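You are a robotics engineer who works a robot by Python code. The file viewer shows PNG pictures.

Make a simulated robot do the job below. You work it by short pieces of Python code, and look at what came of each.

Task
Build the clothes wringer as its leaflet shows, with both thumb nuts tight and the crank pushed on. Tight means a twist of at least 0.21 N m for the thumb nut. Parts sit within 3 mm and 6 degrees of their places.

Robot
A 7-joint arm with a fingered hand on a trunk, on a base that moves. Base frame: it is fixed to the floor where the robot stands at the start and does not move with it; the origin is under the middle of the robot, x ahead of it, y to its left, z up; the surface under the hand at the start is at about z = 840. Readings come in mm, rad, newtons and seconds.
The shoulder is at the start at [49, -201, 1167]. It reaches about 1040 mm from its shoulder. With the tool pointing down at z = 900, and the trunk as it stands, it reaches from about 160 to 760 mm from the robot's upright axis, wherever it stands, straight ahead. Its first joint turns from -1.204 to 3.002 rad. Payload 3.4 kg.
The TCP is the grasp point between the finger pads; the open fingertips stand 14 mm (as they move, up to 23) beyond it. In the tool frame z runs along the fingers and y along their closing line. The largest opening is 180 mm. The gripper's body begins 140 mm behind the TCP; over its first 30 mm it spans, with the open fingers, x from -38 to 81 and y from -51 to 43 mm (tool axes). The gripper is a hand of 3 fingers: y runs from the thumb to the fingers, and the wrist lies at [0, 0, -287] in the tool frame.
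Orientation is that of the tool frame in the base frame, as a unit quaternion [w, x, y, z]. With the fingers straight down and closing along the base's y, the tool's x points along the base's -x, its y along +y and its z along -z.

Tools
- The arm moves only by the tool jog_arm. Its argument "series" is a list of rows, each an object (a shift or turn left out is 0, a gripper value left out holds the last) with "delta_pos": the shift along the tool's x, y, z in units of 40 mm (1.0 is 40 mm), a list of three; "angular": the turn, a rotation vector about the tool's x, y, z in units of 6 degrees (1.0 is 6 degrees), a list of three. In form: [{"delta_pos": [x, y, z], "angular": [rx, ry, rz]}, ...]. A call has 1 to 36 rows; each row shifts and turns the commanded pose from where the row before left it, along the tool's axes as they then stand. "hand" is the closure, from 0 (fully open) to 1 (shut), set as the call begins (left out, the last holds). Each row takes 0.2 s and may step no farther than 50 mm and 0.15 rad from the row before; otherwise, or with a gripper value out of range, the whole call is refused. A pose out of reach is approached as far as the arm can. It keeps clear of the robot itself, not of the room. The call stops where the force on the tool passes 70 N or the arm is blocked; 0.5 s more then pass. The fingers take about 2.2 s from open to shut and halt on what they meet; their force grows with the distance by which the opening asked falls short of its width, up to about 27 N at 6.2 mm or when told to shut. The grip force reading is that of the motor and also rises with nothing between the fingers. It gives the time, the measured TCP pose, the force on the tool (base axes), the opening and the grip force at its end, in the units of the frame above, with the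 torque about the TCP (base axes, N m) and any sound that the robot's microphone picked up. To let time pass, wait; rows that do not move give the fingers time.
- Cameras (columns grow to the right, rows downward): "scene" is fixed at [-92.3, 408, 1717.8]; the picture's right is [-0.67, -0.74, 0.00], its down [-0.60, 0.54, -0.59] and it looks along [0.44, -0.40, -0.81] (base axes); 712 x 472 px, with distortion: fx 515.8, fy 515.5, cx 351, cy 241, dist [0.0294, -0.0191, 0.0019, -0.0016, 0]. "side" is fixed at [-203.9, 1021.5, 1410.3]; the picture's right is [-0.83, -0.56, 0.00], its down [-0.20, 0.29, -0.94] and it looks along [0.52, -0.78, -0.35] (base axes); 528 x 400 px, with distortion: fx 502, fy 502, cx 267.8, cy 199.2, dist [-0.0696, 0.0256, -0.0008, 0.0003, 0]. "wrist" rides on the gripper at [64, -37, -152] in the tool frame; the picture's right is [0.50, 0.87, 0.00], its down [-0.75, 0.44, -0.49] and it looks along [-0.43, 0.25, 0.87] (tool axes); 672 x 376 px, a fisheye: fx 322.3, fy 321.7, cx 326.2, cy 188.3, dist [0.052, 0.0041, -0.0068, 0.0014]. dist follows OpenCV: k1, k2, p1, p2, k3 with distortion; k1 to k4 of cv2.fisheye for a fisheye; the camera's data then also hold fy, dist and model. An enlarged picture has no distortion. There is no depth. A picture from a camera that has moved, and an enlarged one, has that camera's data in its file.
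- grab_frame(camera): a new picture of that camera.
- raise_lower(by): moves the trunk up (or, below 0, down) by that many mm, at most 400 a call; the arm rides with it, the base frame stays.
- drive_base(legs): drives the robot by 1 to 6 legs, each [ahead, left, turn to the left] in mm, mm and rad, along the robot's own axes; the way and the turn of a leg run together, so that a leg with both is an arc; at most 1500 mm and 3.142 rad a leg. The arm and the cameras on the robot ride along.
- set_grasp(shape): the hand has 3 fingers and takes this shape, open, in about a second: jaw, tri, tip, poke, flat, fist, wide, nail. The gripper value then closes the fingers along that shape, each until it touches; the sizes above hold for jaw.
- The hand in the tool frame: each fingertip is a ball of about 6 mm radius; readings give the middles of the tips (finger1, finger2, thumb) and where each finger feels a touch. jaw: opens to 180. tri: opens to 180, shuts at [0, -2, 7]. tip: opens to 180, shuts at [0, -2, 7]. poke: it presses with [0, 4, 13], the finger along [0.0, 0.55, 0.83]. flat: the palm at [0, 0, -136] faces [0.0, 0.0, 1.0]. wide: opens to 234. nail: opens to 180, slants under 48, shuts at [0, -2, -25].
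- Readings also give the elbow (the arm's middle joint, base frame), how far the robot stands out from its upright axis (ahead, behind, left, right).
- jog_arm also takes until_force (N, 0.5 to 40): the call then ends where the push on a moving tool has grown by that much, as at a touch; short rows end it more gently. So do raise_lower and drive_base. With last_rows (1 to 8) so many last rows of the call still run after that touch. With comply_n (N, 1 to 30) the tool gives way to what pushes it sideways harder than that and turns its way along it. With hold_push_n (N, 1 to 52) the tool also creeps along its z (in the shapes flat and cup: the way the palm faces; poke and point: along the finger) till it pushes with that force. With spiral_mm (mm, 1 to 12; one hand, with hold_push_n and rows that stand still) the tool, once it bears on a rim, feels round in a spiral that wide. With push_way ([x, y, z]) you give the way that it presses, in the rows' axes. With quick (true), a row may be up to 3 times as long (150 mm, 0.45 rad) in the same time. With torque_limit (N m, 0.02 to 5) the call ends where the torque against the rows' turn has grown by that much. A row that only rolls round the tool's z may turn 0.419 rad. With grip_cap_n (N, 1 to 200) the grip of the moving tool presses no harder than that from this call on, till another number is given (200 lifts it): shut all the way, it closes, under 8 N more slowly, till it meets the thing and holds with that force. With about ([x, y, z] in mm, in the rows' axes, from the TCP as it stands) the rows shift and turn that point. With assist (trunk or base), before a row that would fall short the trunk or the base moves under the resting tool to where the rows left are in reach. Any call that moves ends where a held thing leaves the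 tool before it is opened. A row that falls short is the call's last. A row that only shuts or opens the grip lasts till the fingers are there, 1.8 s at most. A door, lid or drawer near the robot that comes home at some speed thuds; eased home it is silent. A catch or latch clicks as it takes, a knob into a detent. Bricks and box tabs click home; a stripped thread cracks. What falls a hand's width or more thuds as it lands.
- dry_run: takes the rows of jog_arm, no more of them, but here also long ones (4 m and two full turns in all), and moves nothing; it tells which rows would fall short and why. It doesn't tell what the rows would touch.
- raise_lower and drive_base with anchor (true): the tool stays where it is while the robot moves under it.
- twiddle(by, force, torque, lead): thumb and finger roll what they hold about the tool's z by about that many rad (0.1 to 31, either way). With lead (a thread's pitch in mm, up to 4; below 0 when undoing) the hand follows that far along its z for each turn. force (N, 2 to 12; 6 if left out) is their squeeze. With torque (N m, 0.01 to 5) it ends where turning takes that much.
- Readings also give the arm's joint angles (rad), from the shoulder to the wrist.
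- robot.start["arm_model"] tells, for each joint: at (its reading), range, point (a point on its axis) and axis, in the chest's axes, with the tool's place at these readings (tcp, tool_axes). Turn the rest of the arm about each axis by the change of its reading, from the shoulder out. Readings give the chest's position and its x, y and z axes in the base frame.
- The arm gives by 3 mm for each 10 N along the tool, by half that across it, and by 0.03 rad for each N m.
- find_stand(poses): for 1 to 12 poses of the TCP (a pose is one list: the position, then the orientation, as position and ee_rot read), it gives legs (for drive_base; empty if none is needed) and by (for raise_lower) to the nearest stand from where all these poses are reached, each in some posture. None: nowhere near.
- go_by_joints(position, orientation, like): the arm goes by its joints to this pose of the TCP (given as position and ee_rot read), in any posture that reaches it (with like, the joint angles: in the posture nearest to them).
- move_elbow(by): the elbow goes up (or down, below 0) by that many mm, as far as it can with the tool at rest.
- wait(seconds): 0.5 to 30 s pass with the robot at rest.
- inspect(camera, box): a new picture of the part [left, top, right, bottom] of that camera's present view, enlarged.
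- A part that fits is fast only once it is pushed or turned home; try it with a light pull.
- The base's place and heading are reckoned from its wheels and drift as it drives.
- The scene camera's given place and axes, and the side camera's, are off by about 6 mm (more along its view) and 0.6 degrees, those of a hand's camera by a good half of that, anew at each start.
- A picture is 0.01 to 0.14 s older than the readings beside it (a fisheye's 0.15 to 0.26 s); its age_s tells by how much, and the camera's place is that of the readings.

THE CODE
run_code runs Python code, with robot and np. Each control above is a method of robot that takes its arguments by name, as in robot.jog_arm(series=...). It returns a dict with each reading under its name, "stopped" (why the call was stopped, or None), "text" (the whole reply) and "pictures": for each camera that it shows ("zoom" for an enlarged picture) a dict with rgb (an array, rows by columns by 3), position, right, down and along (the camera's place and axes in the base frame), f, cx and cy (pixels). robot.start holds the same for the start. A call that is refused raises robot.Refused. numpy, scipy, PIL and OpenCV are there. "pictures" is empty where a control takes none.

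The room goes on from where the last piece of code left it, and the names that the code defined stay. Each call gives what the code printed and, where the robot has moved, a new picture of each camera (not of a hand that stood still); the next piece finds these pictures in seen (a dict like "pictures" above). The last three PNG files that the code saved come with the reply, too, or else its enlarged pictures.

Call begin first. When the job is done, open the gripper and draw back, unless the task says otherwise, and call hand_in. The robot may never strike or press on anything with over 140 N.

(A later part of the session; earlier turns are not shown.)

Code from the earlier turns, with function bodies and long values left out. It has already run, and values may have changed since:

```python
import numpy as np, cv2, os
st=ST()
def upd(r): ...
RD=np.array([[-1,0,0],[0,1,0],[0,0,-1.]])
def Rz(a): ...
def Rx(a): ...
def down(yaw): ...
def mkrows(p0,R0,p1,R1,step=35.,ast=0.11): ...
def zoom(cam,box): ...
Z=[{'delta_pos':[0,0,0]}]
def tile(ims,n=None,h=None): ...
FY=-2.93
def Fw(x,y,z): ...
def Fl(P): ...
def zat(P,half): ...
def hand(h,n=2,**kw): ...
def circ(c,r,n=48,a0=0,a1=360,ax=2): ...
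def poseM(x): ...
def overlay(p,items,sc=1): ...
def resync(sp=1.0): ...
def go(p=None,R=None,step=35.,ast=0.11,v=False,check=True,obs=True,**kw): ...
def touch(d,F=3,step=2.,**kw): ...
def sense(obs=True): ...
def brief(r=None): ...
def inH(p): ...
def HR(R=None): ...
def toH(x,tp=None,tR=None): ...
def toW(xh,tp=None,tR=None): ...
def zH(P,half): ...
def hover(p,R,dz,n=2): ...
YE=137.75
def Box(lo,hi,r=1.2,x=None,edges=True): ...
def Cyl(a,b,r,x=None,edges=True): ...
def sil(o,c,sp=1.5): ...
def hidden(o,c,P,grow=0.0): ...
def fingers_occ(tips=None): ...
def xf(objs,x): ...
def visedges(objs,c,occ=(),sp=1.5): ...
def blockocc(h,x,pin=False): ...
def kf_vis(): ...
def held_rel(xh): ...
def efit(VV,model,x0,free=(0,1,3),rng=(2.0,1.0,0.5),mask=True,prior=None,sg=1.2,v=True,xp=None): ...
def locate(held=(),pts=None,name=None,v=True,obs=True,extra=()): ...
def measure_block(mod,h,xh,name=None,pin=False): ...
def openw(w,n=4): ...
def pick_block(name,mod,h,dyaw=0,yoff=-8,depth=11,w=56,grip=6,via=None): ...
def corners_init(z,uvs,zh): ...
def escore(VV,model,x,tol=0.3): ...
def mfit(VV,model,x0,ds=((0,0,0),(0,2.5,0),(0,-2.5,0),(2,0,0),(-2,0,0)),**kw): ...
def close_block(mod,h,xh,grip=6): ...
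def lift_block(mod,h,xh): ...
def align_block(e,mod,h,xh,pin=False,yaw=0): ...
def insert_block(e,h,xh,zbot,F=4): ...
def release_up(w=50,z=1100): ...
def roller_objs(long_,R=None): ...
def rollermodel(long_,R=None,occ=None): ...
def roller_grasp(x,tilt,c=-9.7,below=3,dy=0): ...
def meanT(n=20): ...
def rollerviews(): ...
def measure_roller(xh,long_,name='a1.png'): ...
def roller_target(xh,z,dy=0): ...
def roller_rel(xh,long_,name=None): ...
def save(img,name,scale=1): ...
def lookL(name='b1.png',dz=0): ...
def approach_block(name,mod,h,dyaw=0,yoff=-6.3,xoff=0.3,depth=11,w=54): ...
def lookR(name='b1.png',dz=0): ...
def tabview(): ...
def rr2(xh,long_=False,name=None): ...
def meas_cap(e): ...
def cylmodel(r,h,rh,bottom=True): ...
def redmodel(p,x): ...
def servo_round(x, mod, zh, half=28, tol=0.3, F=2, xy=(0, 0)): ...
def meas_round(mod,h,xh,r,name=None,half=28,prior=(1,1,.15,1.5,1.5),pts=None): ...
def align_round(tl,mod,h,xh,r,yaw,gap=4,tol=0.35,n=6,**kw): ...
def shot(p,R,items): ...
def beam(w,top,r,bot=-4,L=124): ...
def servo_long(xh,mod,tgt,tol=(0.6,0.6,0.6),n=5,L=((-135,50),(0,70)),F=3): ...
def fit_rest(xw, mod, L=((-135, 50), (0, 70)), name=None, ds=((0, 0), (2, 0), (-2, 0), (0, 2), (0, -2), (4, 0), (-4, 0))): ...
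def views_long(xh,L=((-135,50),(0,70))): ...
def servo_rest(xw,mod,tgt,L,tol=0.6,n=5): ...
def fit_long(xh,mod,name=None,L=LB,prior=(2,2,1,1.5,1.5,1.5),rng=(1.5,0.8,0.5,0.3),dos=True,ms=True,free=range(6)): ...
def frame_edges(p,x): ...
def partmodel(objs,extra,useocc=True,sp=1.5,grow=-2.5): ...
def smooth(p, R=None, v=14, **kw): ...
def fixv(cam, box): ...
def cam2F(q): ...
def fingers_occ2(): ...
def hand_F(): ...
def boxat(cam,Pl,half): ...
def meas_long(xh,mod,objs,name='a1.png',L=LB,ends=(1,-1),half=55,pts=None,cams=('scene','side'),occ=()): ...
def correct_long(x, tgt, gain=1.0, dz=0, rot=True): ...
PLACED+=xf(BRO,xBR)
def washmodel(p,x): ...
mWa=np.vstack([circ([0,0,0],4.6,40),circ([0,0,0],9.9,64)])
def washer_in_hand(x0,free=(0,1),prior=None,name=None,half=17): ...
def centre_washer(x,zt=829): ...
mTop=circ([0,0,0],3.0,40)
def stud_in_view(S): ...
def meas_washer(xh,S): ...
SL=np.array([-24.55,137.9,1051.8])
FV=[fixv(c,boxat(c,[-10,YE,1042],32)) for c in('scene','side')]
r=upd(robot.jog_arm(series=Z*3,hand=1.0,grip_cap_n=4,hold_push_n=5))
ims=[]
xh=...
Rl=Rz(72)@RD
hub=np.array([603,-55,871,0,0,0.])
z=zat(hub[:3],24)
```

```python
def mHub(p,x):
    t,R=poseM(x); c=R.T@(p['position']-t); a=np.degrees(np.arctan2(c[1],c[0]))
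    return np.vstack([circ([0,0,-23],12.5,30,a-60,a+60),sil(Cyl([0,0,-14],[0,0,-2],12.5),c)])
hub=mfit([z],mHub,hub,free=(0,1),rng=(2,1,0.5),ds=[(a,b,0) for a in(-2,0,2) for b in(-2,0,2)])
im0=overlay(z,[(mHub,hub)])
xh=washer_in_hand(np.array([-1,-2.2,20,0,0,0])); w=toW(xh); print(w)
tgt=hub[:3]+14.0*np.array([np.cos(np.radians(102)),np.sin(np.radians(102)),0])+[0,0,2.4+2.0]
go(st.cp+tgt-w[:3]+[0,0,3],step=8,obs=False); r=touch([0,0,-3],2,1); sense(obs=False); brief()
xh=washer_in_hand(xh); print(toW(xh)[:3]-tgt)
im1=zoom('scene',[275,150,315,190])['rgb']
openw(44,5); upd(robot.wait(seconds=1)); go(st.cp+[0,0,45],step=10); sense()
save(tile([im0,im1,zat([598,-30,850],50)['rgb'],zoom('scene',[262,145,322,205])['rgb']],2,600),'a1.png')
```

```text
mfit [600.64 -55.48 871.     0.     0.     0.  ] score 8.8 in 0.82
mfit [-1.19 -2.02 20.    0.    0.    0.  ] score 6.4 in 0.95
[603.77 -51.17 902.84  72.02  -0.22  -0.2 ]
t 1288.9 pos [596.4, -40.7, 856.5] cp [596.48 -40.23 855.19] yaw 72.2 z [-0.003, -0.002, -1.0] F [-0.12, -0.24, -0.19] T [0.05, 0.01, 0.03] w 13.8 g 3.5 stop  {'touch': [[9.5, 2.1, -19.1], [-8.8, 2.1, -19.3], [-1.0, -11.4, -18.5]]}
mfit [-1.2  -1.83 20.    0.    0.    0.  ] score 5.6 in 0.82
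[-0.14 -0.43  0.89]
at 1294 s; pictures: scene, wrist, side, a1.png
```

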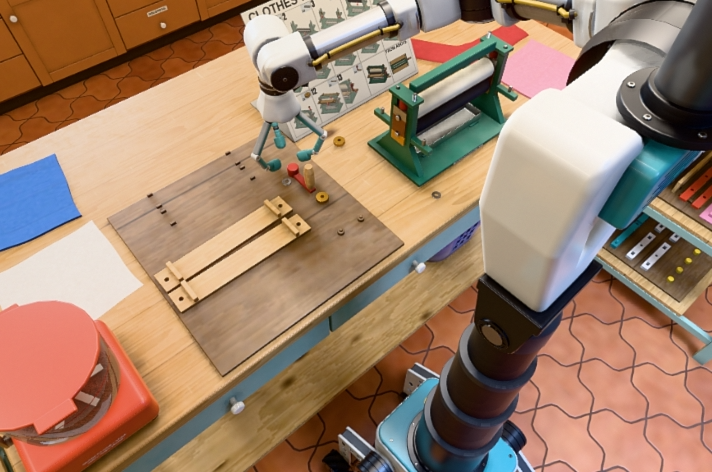

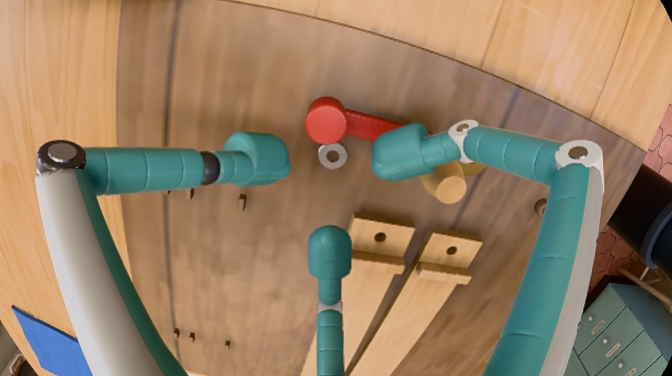

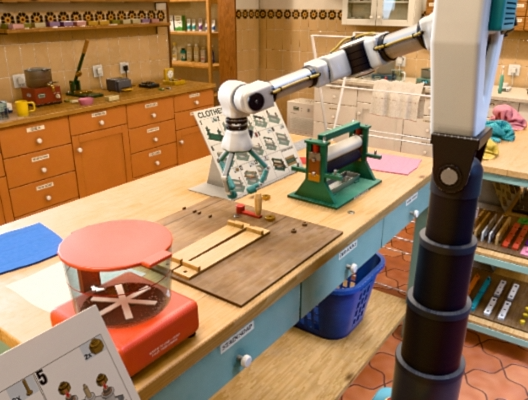

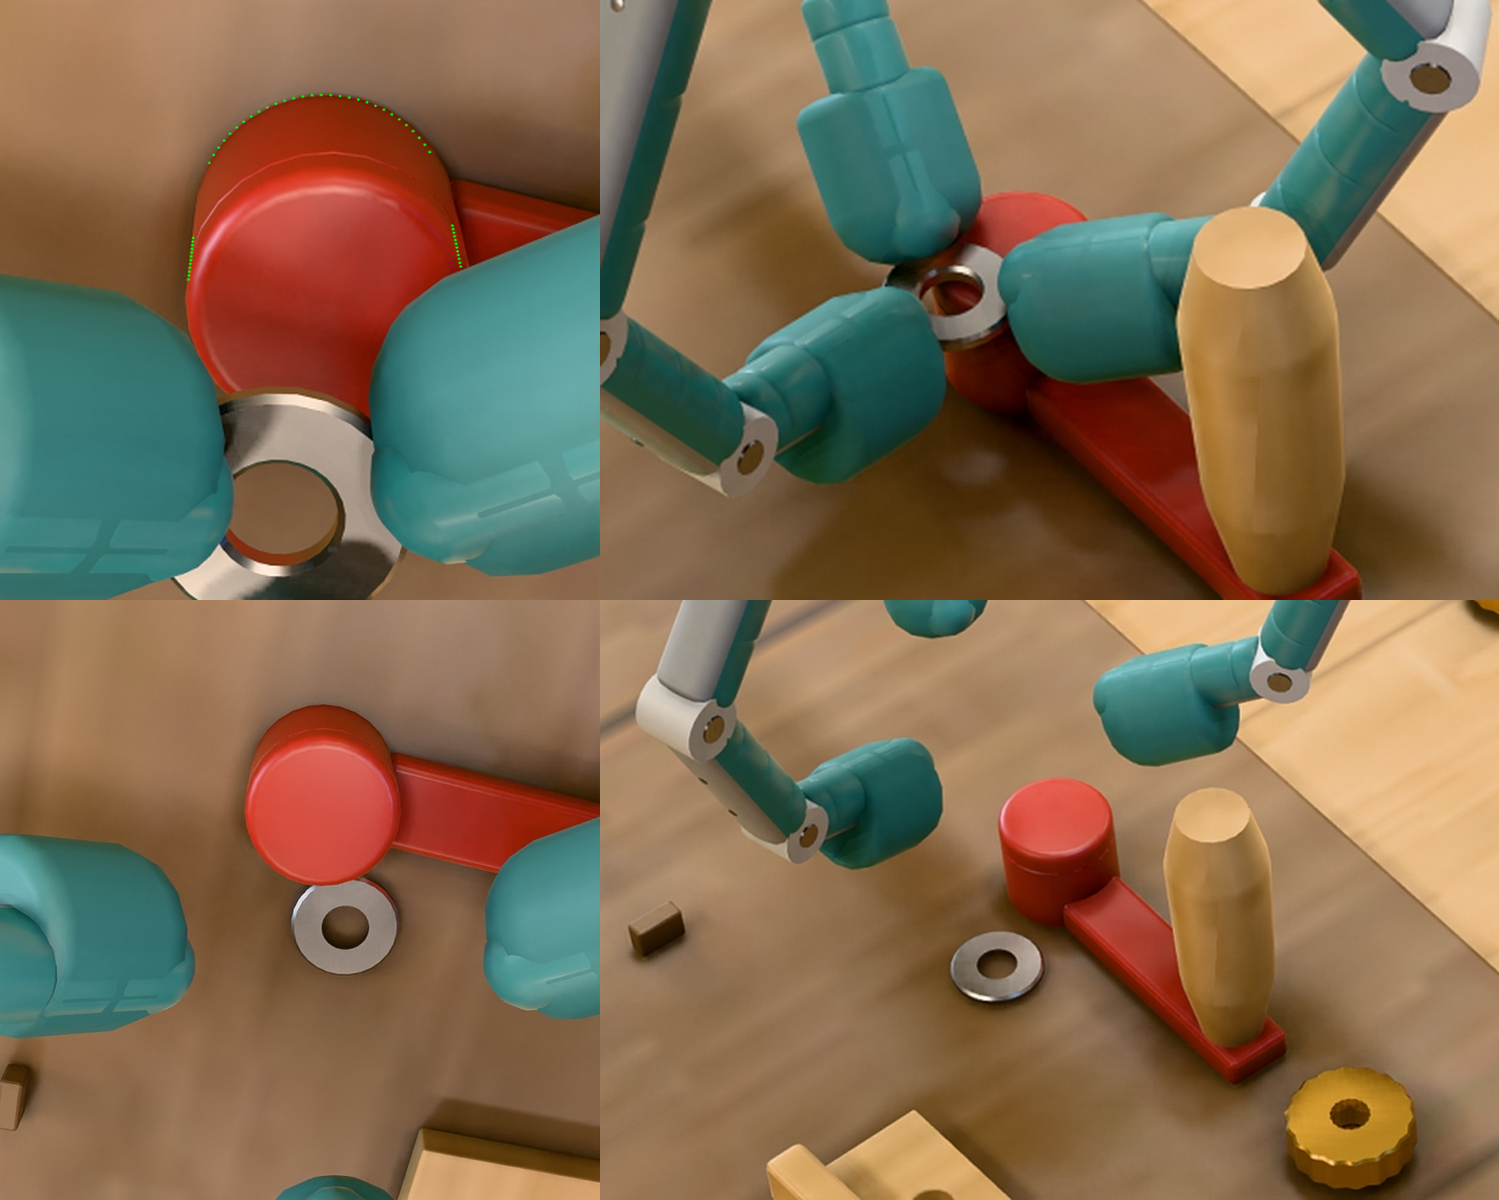

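```python
x=np.array([591,-26,849.9,0,0,0.]); z=zat(x[:3],20)
x=mfit([z],mWa,x,free=(0,1),rng=(2,1,0.5),ds=[(a,b,0) for a in(-4,-2,0,2,4) for b in(-4,-2,0,2,4)])
go([x[0]+8,x[1]+10,945]); go(R=down(20)); go(R=down(-30)); openw(5,6); print(st.r['fingertips'])
go([x[0],x[1],880],step=15); sense(); x=mfit([zat(x[:3],20)],mWa,x,free=(0,1),rng=(1.5,0.8,0.4))
go(np.r_[x[:2]+(st.cp-st.fp)[:2],850],step=8); r=touch([0,0,-22],2,1.5); sense(obs=False); brief()
save(tile([zH([0,0,17],30)['rgb'],zoom('scene',[262,145,322,205])['rgb']],2,700),'a1.png')
```

```text
mfit [589.03 -28.32 849.9    0.     0.     0.  ] score 11.6 in 0.95
[[7.1, 3.9, -25.3], [-7.5, 3.5, -24.6], [0.2, -9.1, -24.7]]
mfit [591.53 -28.3  849.9    0.     0.     0.  ] score 9.4 in 0.97
t 1308.5 pos [591.8, -28.4, 832.8] cp [590.51 -28.68 832.9 ] yaw -30.3 z [0.001, -0.004, -1.0] F [0.06, -0.03, 2.23] T [-0.02, -0.01, -0.01] w 4.6 g 0.1 stop  {'touch': [None, None, [0.1, -7.2, -17.7]]}
at 1308 s; pictures: scene, wrist, side, a1.png
```

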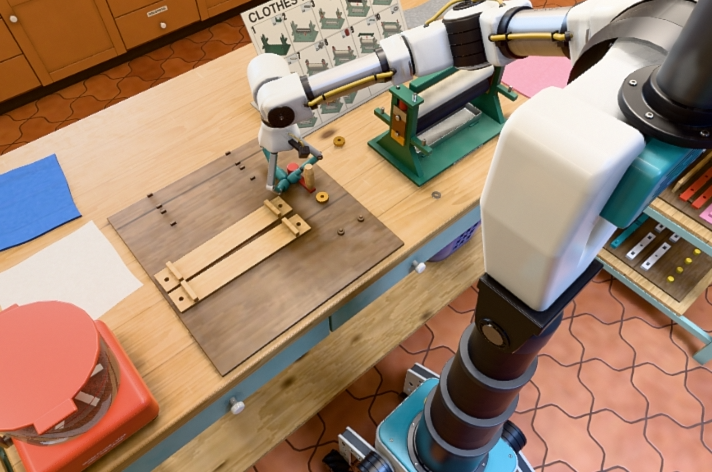

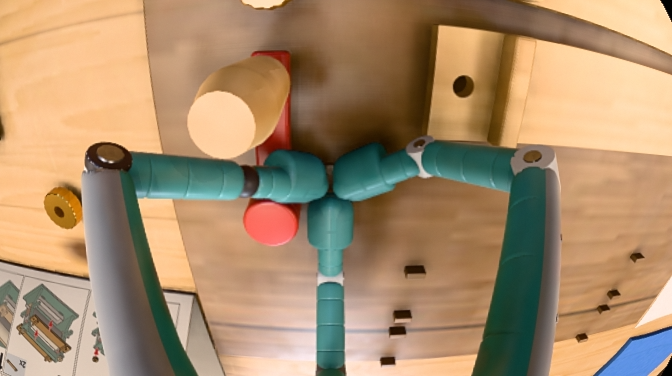

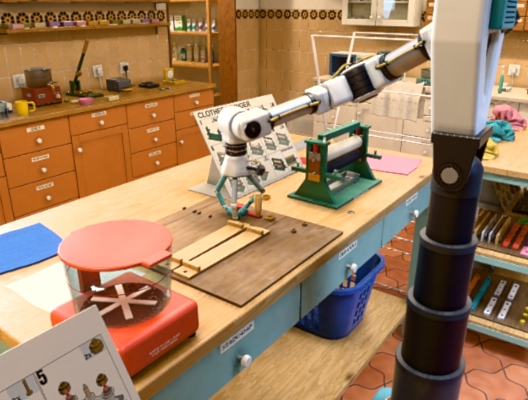

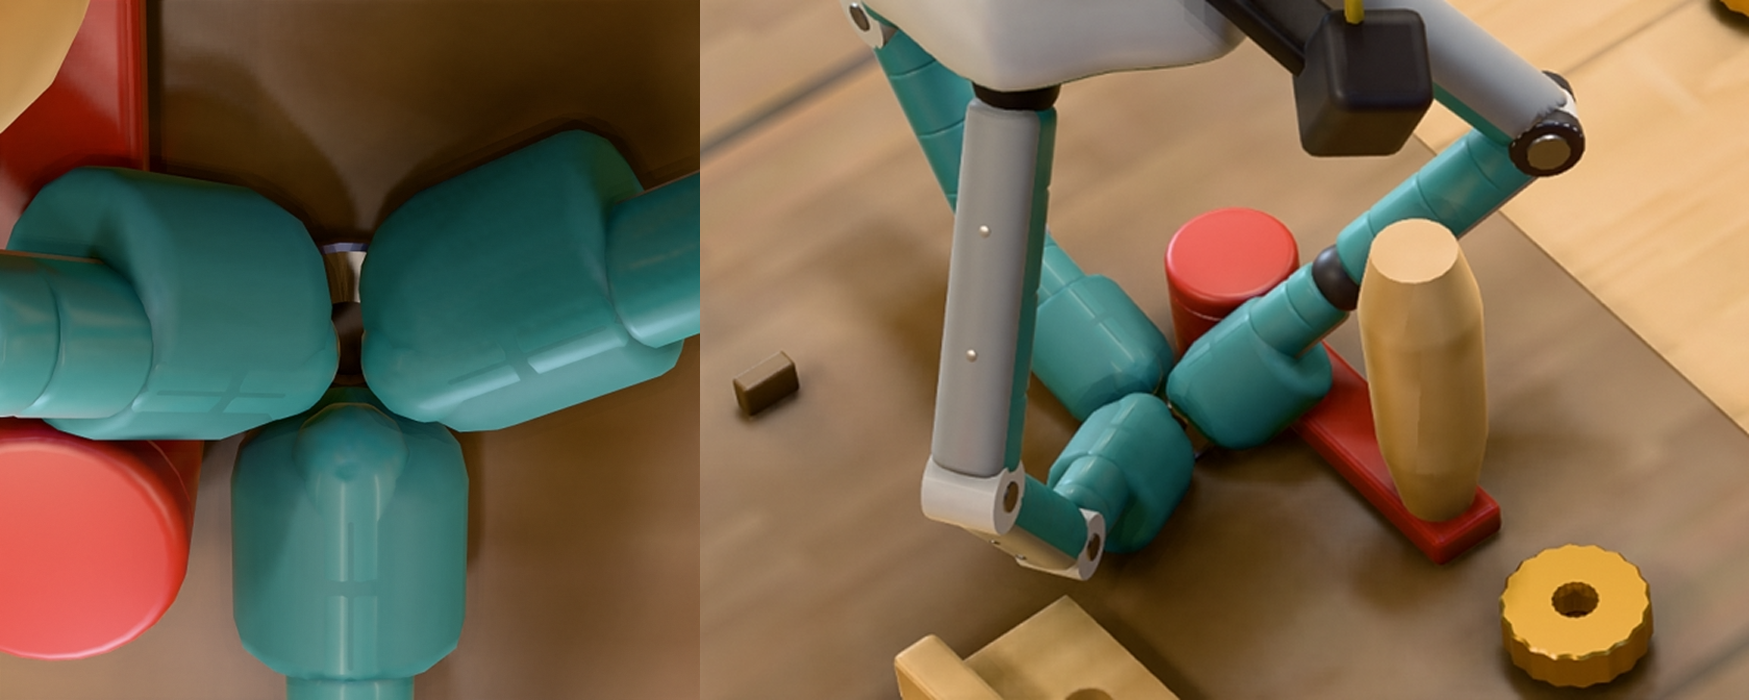

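```python
rows=mkrows(st.cp,st.cR,st.cp+[20,35,0],st.cR,4); r=upd(robot.jog_arm(series=rows,hold_push_n=3)); resync(); brief()
rows=mkrows(st.cp,st.cR,st.cp+[0,60,0],st.cR,5); r=upd(robot.jog_arm(series=rows,hold_push_n=3)); resync(); brief()
go(st.cp+[0,0,35],step=8); openw(22,5); sense()
save(tile([zH([0,0,-18],45)['rgb'],zoom('scene',[225,150,305,220])['rgb']],2,700),'a1.png')
```

```text
t 1311.2 pos [611.8, 5.5, 829.9] cp [611.8   5.5 829.9] yaw -30.3 z [-0.001, -0.002, -1.0] F [-0.1, -0.7, 3.2] T [-0.02, 0.02, 0.0] w 5.9 g 0.0 stop  {'touch': [None, None, [-0.2, -8.5, -19.6]]}
t 1314.2 pos [611.2, 65.6, 831.3] cp [611.2  65.6 831.3] yaw -30.3 z [-0.001, -0.002, -1.0] F [-0.7, -0.4, 3.9] T [0.02, 0.04, 0.01] w 4.8 g 0.1 stop  {'touch': [None, None, [0.1, -8.1, -19.0]]}
at 1318 s; pictures: scene, wrist, side, a1.png
```

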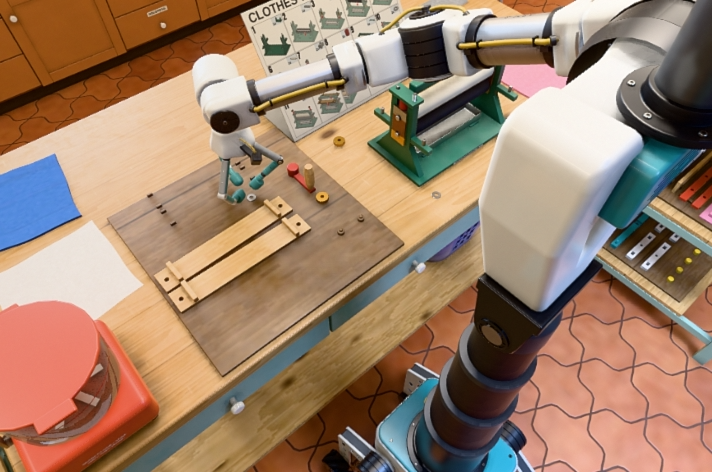

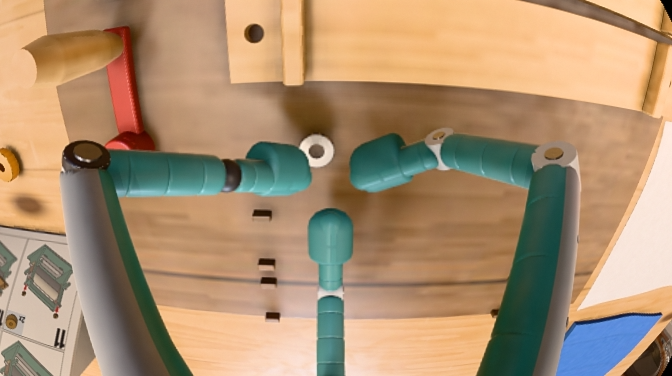

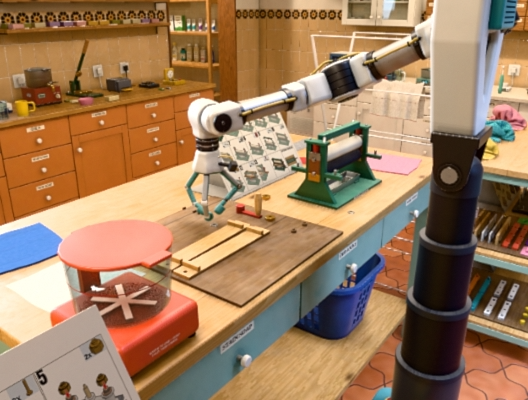

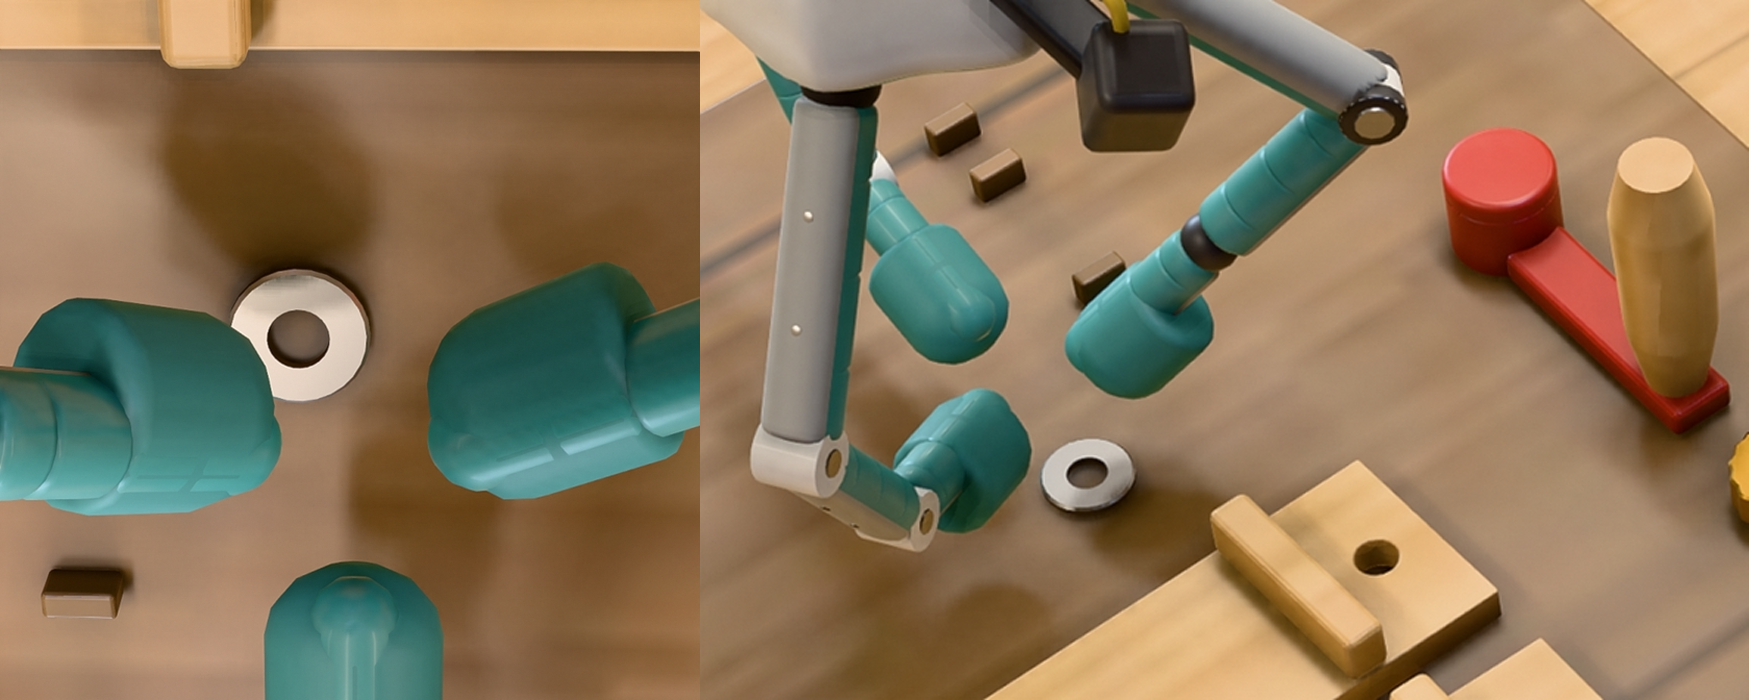

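```python
def pick_washer(x,yaw):
    Rt=Rz(yaw)@Rx(-1.5)@RD; openw(21.5,4)
    p=x[:3]-HR(Rt)@np.array([0,0,12.5])+(st.cp-st.fp)*[1,1,0]
    go(p+[0,0,15],Rt,step=8,obs=False); r=touch([0,0,-15],2.5,2); assert not r['stopped'],r['text']
    for it in range(4):
        sense(obs=False); xh=washer_in_hand(toH(x)); e=HR()@xh[:3]; e[2]=0
        if np.abs(e).max()<0.55: break
        go(st.cp+e*0.6,obs=False)
    r=touch([0,0,-10],3,1); brief()
    hand(1-18.2/180,3,grip_cap_n=2)
    r=upd(robot.jog_arm(series=Z*6,hold_push_n=6)); resync(); brief()
    r=upd(robot.jog_arm(series=Z*6,hand=1.0,grip_cap_n=2.5,hold_push_n=6)); resync(); brief()
    r=upd(robot.jog_arm(series=Z*4,hand=1.0,grip_cap_n=4,hold_push_n=6)); resync(); brief()
    sense(obs=False); h=toH(x); xh=washer_in_hand(np.r_[0,-1,h[2:]])
    go(st.cp+[0,0,8],step=2,obs=False); sense(obs=False); brief(); xh=washer_in_hand(xh,free=(0,1,2),prior=[1,1,.3],name='a1.png'); return xh
x=np.array([606,57,849.9,0,0,0.]); x=mfit([zat(x[:3],20)],mWa,x,free=(0,1),rng=(2,1,0.5),ds=[(a,b,0) for a in(-4,-2,0,2,4) for b in(-4,-2,0,2,4)])
xh=pick_washer(x,-26)
```

```text
mfit [607.34  58.31 849.9    0.     0.     0.  ] score 10.5 in 0.99
mfit [ 0.19  0.4  12.81 25.68  1.29 -0.71] score 11.6 in 0.98
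mfit [-0.18  0.22 13.01 25.69  1.29 -0.71] score 11.5 in 0.96
mfit [ 0.22 -1.18 12.99 25.66  1.29 -0.69] score 11.1 in 0.98
mfit [ 0.51 -0.04 12.28 25.68  1.31 -0.67] score 11.3 in 0.99
t 1327.9 pos [607.7, 58.3, 831.2] cp [607.72  58.24 831.2 ] yaw -25.7 z [-0.012, -0.024, -1.0] F [-0.5, 0.5, 2.1] T [-0.01, -0.03, 0.0] w 22.2 g 0.0 stop stopped in row 10: the force on the tool changed by as much  {'touch': [[13.1, 9.0, -18.0], [-14.1, 8.9, -18.4], [0.0, -17.3, -17.9]]}
t 1330.2 pos [608.2, 56.9, 830.1] cp [608.2  56.9 830.1] yaw -25.7 z [-0.012, -0.024, -1.0] F [-0.81, -0.38, 4.87] T [-0.1, 0.0, 0.0] w 18.0 g 0.0 stop  {'touch': [None, None, [-0.5, -14.5, -18.0]]}
t 1331.6 pos [608.3, 56.8, 830.0] cp [608.3  56.8 830. ] yaw -25.5 z [-0.012, -0.024, -1.0] F [-0.47, -0.52, 6.04] T [0.0, -0.02, -0.01] w 15.2 g 2.7 stop  {'touch': [[8.6, 2.8, -20.0], [-9.3, 2.5, -19.9], [-0.4, -11.6, -20.4]]}
t 1332.7 pos [607.3, 57.8, 831.0] cp [607.3  57.8 831. ] yaw -25.7 z [-0.012, -0.024, -1.0] F [-0.11, -0.45, 5.82] T [-0.04, 0.07, 0.02] w 15.3 g 4.1 stop  {'touch': [[9.8, 2.6, -20.0], [-8.9, 2.5, -19.2], [0.6, -10.5, -19.7]]}
mfit [ 0.48 -1.19 19.27 25.7   1.37 -0.65] score 8.3 in 0.97
t 1334.9 pos [608.1, 57.5, 835.0] cp [607.3  57.8 839. ] yaw -25.7 z [-0.013, -0.022, -1.0] F [0.22, -0.25, -0.42] T [-0.02, 0.01, -0.01] w 14.7 g 4.3 stop  {'touch': [[9.4, 2.3, -18.4], [-9.2, 2.2, -18.7], [2.7, -12.0, -19.0]]}
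mfit [ 0.14 -1.84 19.18 25.7   1.37 -0.65] score 8.2 in 0.98
at 1335 s; pictures: scene, wrist, side, a1.png
```

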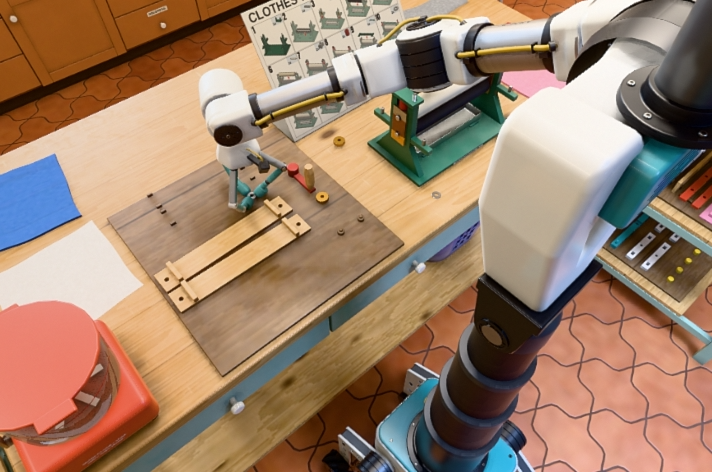

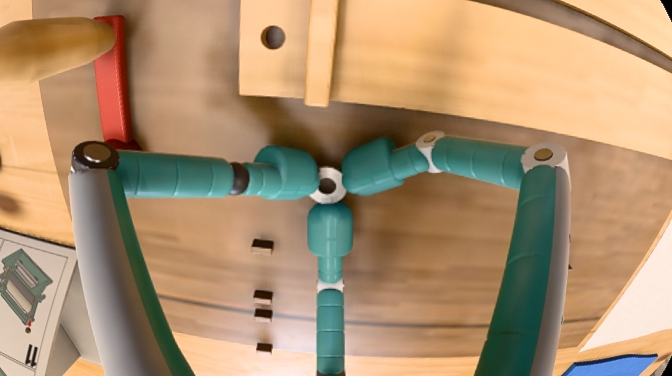

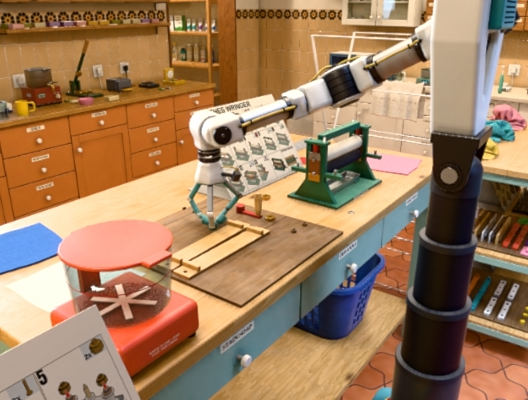

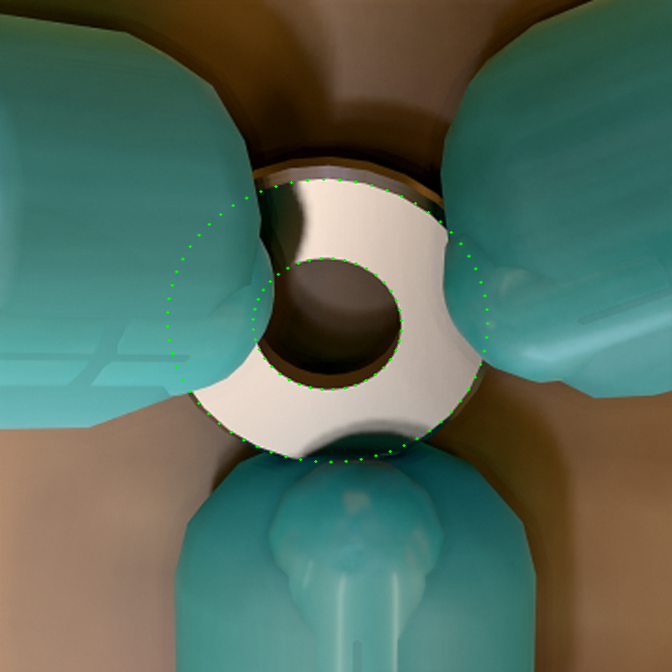

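```python
def to_stud(xh,S,Rt,n=3):
    p=Fw(*S)-HR(Rt)@xh[:3]
    smooth([p[0],p[1],st.cp[2]],Rt,v=25); smooth(p+[0,0,11],v=8)
    for it in range(n):
        xh,e=meas_washer(xh,S)
        if np.abs(e[:2]).max()<0.5 and e[2]<8: break
        go(st.cp-Rz(FY)@(e*[0.75,0.75,0])+[0,0,min(0,6.0-e[2])],obs=False)
    return xh
xh[2]=19.6; xh=washer_in_hand(xh)
Rt=Rz(-22)@Rx(-1.5)@RD
smooth([600,50,920],v=20); smooth([480,-110,1062],Rt,v=25)
xh=to_stud(xh,SL,Rt); xh,e=meas_washer(xh,SL); brief()
FV=[fixv(c,boxat(c,SL+[0,0,3],22)) for c in('scene','side')]; w=held_rel(xh)
save(tile([overlay(st.z,[(mWa,xh)]),overlay(st.VV[0],[st.mo])]+[overlay(q,[(mWa,w),(mTop,np.r_[SL,0,0,0])]) for q in FV],2,650),'a1.png')
```

```text
mfit [-0.05 -1.97 19.6  25.7   1.37 -0.65] score 8.1 in 1.00
mfit [ 0.24 -2.08 19.58 25.7   1.37 -0.65] score 7.9 in 0.95
fit [-0.13 -0.25  0.15 -0.    0.02  0.05] n 620 med 0.13 in 0.68
washer [ -24.11  137.1  1062.53] err [ 0.44 -0.8  10.73]
mfit [ 0.22 -2.09 19.55 25.7   1.37 -0.65] score 7.0 in 0.98
fit [ 0.03 -0.26  0.19  0.03 -0.04  0.08] n 610 med 0.11 in 0.68
washer [ -24.53  137.83 1057.94] err [ 0.02 -0.07  6.14]
mfit [ 0.23 -2.08 19.53 25.7   1.37 -0.65] score 7.0 in 0.98
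fit [-0.09 -0.33  0.19  0.03 -0.05  0.09] n 610 med 0.12 in 0.66
washer [ -24.48  137.76 1057.88] err [ 0.07 -0.14  6.08]
t 1345.9 pos [444.5, -262.2, 1039.4] cp [ 444.55 -262.32 1038.25] yaw -21.9 z [-0.013, -0.024, -1.0] F [-0.09, -0.13, -0.38] T [0.03, -0.01, 0.03] w 15.0 g 4.1 stop  {'touch': [[9.0, 2.1, -20.4], [-10.0, 2.0, -19.4], [-0.4, -11.8, -19.1]]}
at 1346 s; pictures: scene, wrist, side, a1.png
```

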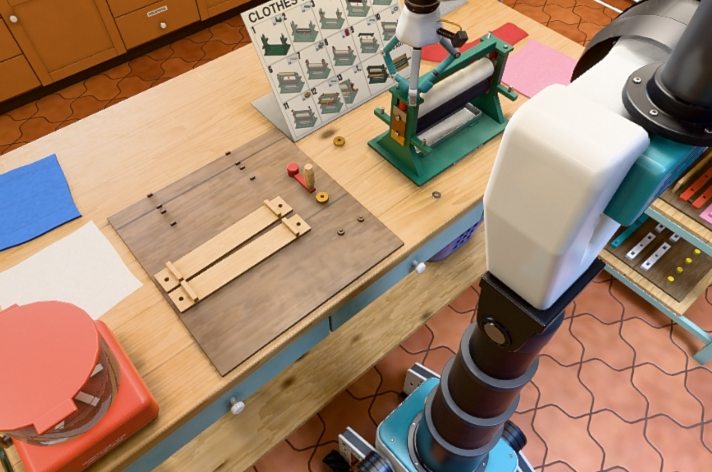

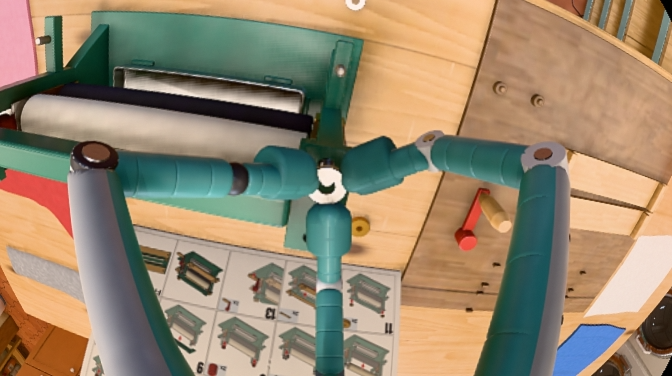

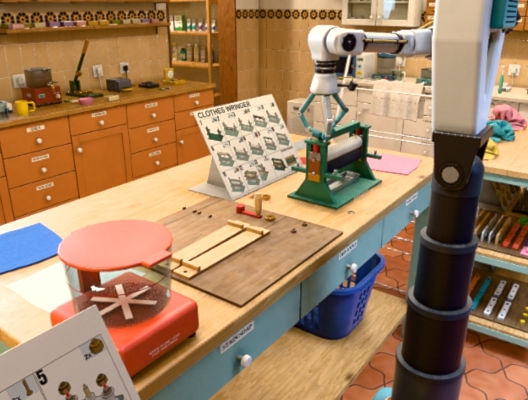

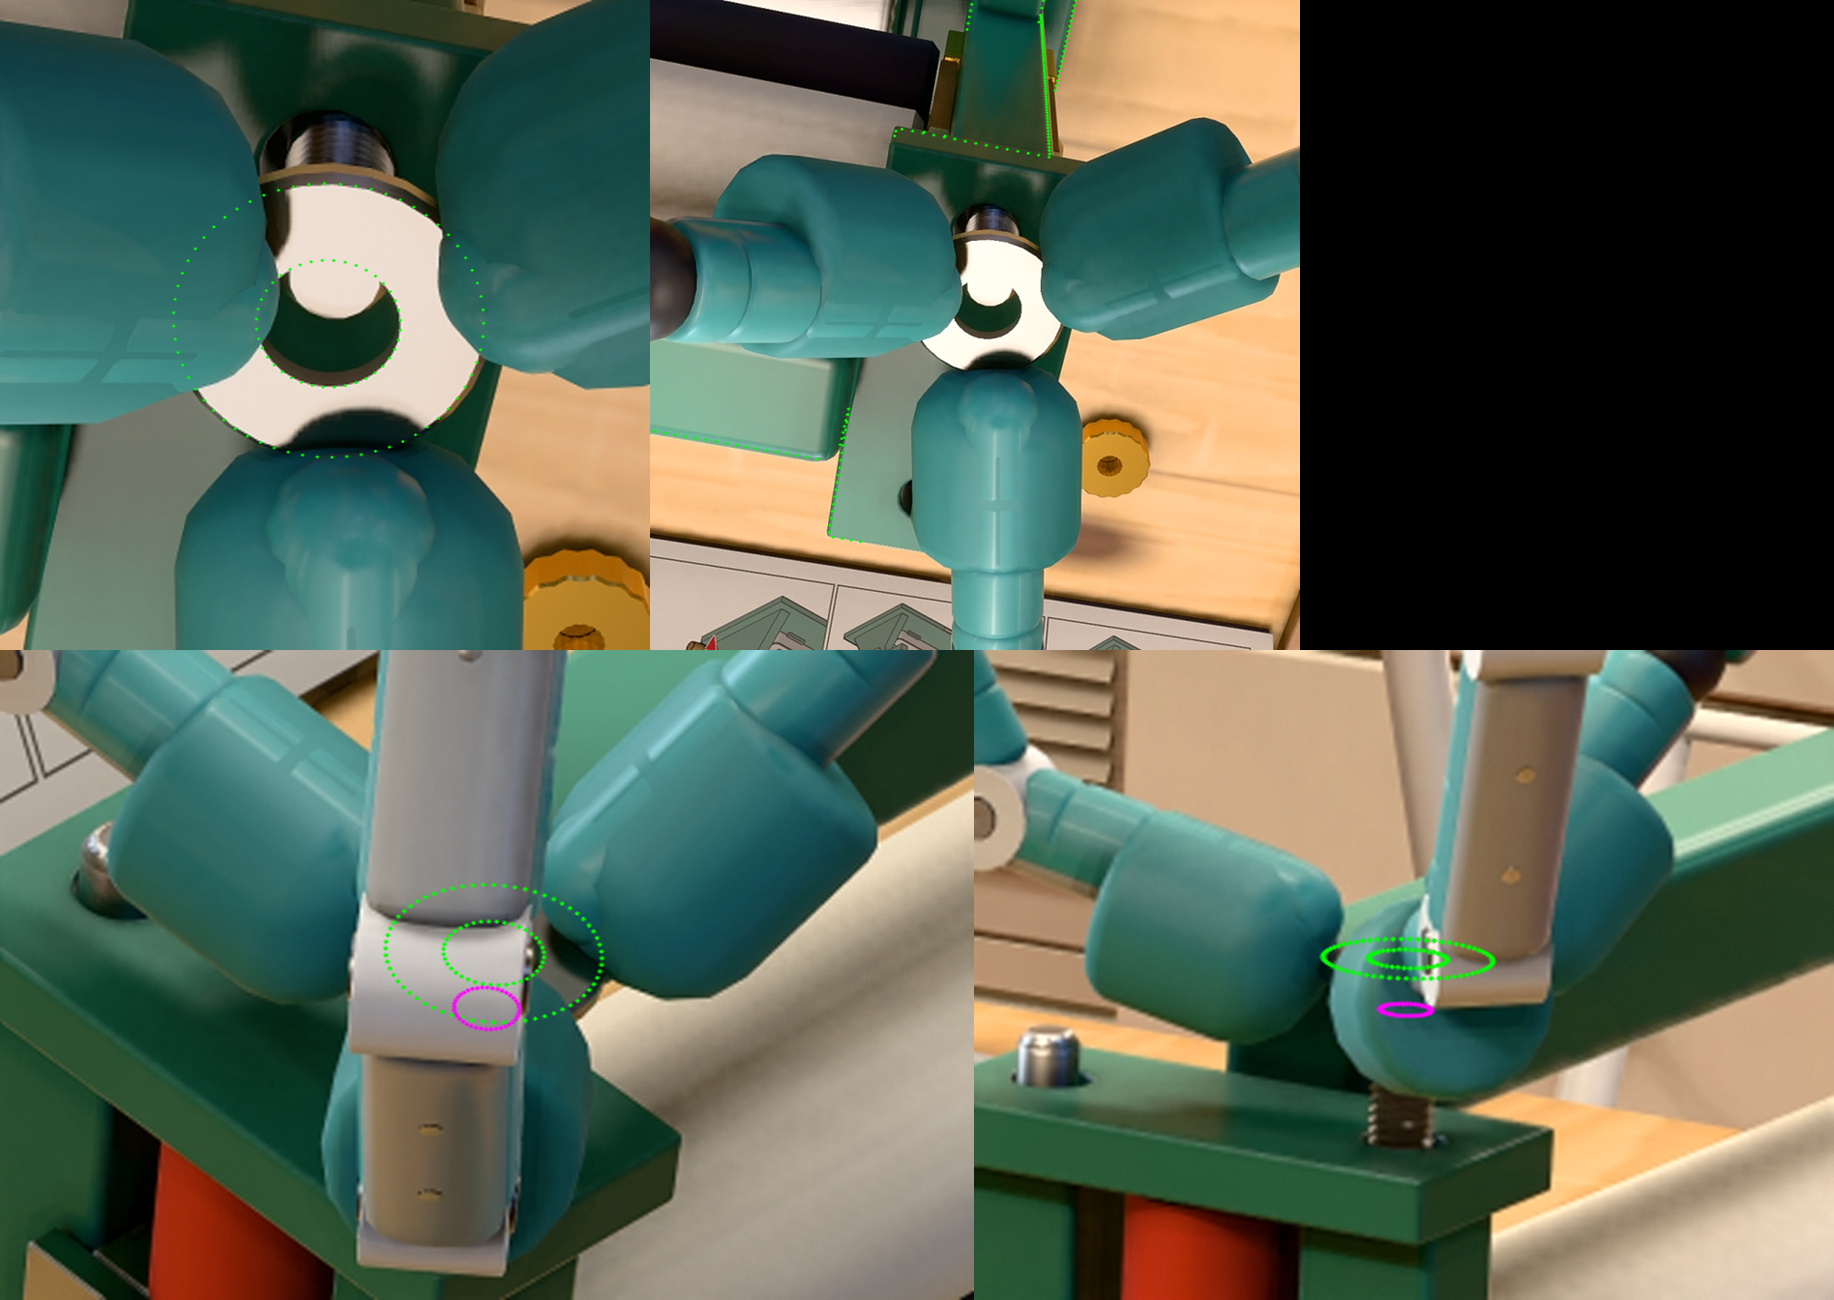

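```python
r=touch([0.1,0.25,-11],2,1); sense(obs=False); brief()
z=zH([0,-2,19],17); save(z['rgb'],'a1.png')
```

```text
t 1349.1 pos [443.8, -260.2, 1028.7] cp [ 444.65 -262.07 1027.25] yaw -21.9 z [-0.013, -0.024, -1.0] F [-0.12, 0.01, 0.06] T [-0.01, -0.03, 0.0] w 15.0 g 4.2 stop  {'touch': [[9.0, 2.7, -20.3], [-9.9, 2.3, -18.7], [-0.8, -11.3, -18.9]]}
at 1349 s; pictures: scene, wrist, side, a1.png
```

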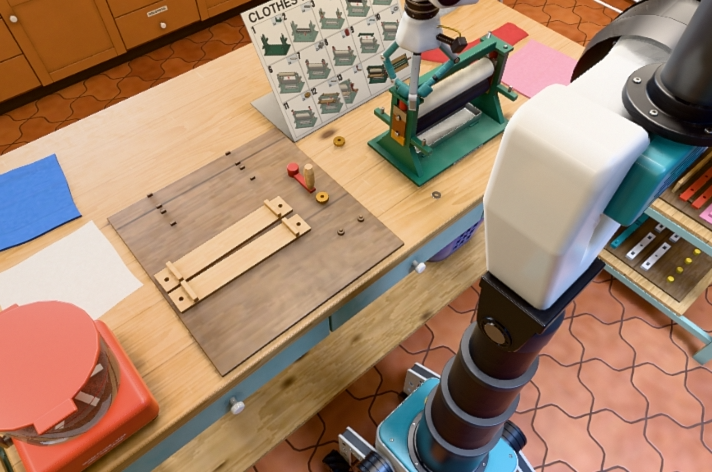

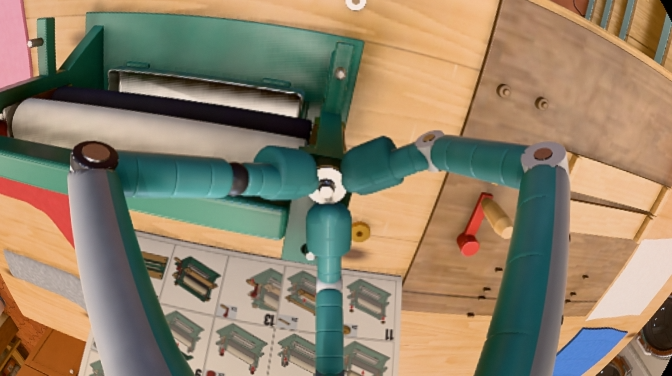

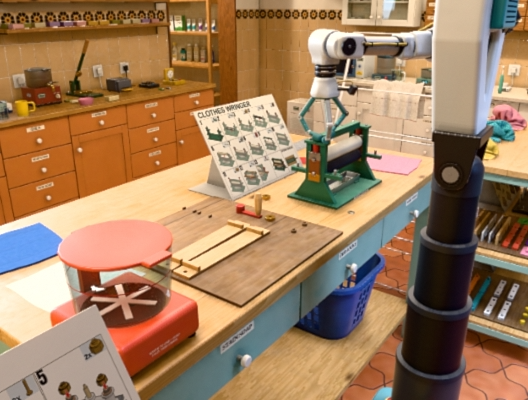

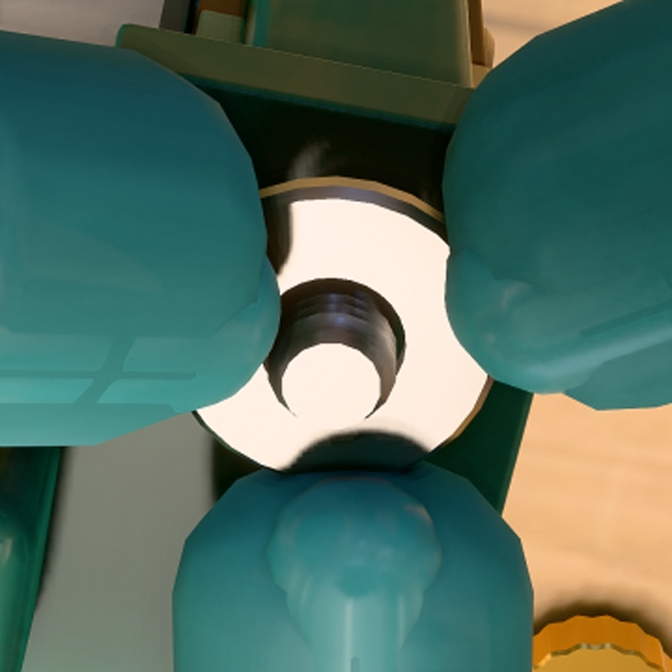

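```python
r=touch([0,-0.3,-6],2,1); brief(); openw(32,5); r=touch([0,0,40],4,5); sense(); brief()
FV=[fixv(c,boxat(c,[-15,YE,1042],28)) for c in('scene','side')]
save(tile([zat(Fw(-24,YE,1040),24)['rgb']]+[q['rgb'] for q in FV],3,620),'a1.png')
```

```text
t 1350.9 pos [443.2, -262.9, 1022.1] cp [ 444.65 -262.37 1021.25] yaw -21.9 z [-0.013, -0.024, -1.0] F [-0.1, 0.5, 0.3] T [-0.02, 0.01, 0.03] w 15.0 g 4.2 stop  {'touch': [[9.3, 2.1, -19.7], [-10.6, 3.4, -18.9], [-1.1, -12.2, -19.3]]}
t 1355.5 pos [445.3, -262.7, 1061.9] cp [ 444.03 -262.05 1061.6 ] yaw -21.9 z [-0.011, -0.024, -1.0] F [0.11, -0.32, 0.16] T [-0.01, 0.0, 0.01] w 31.7 g 0.1 stop  {}
at 1356 s; pictures: scene, wrist, side, a1.png
```

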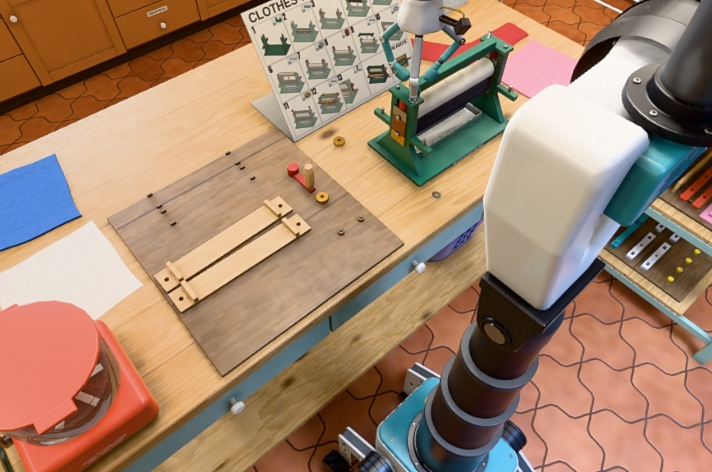

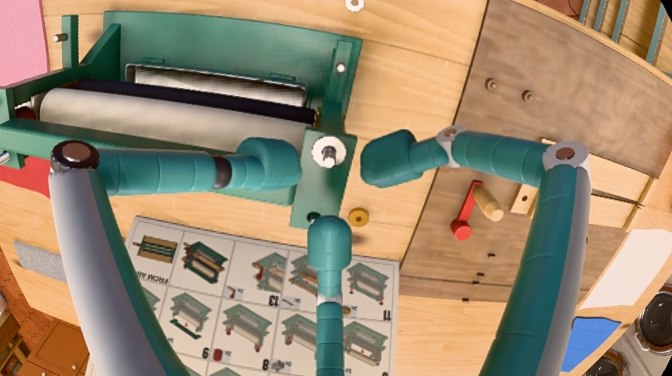

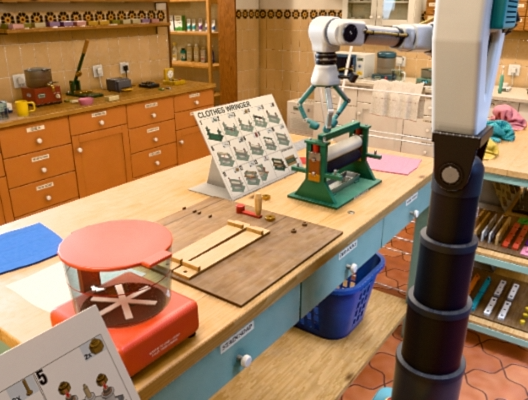

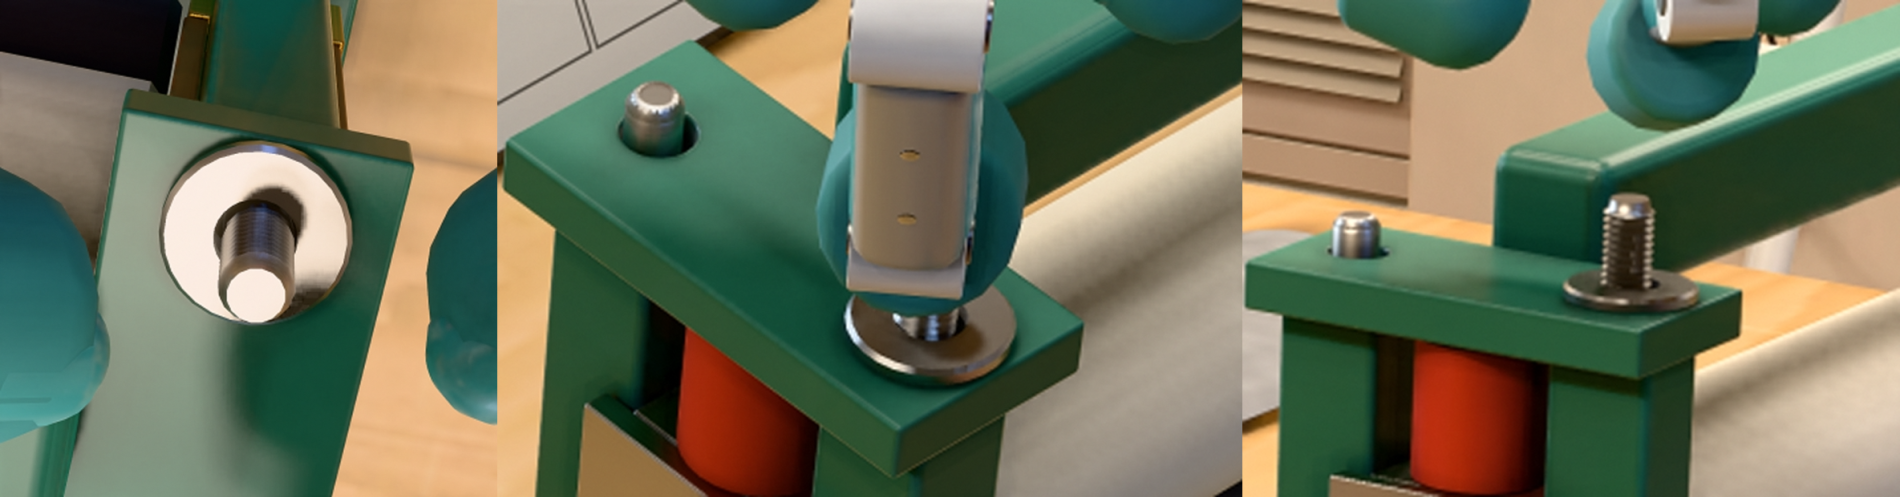

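```python
PLACED+=[Cyl([-24.5,137.9,1036],[-24.5,137.9,1038.4],10.5,edges=False)]
openw(22,4); go([405,-130,1070],down(-22)); go([390,-105,985],down(20)); go([340,-160,895],step=20); 
r=touch([-8,-94,-15],4,8); assert not r['stopped'],r['text']
go([338,-254,852],step=10); sense(); brief(); print(st.r['joint angles'])
x=np.array([340.1,-253.8,842.1,0,0,0.]); z=zat(x[:3],20); x=mfit([z],mWa,x,free=(0,1),rng=(2,1,0.5),ds=[(a,b,0) for a in(-4,-2,0,2,4) for b in(-4,-2,0,2,4)])
save(tile([overlay(z,[(mWa,x)]),zoom('side',[290,120,400,230])['rgb']],2,700),'a1.png')
```

```text
t 1368.2 pos [337.2, -253.2, 850.2] cp [ 336.48 -253.41  851.63] yaw 19.9 z [0.003, -0.006, -1.0] F [0.35, 0.13, -0.02] T [0.03, 0.0, 0.01] w 22.5 g 0.0 stop  {}
[0.799, 1.14, -1.625, 2.285, 0.796, -1.258, -0.632]
mfit [ 340.49 -252.97  842.1     0.      0.      0.  ] score 10.6 in 0.92
at 1368 s; pictures: scene, wrist, side, a1.png
```

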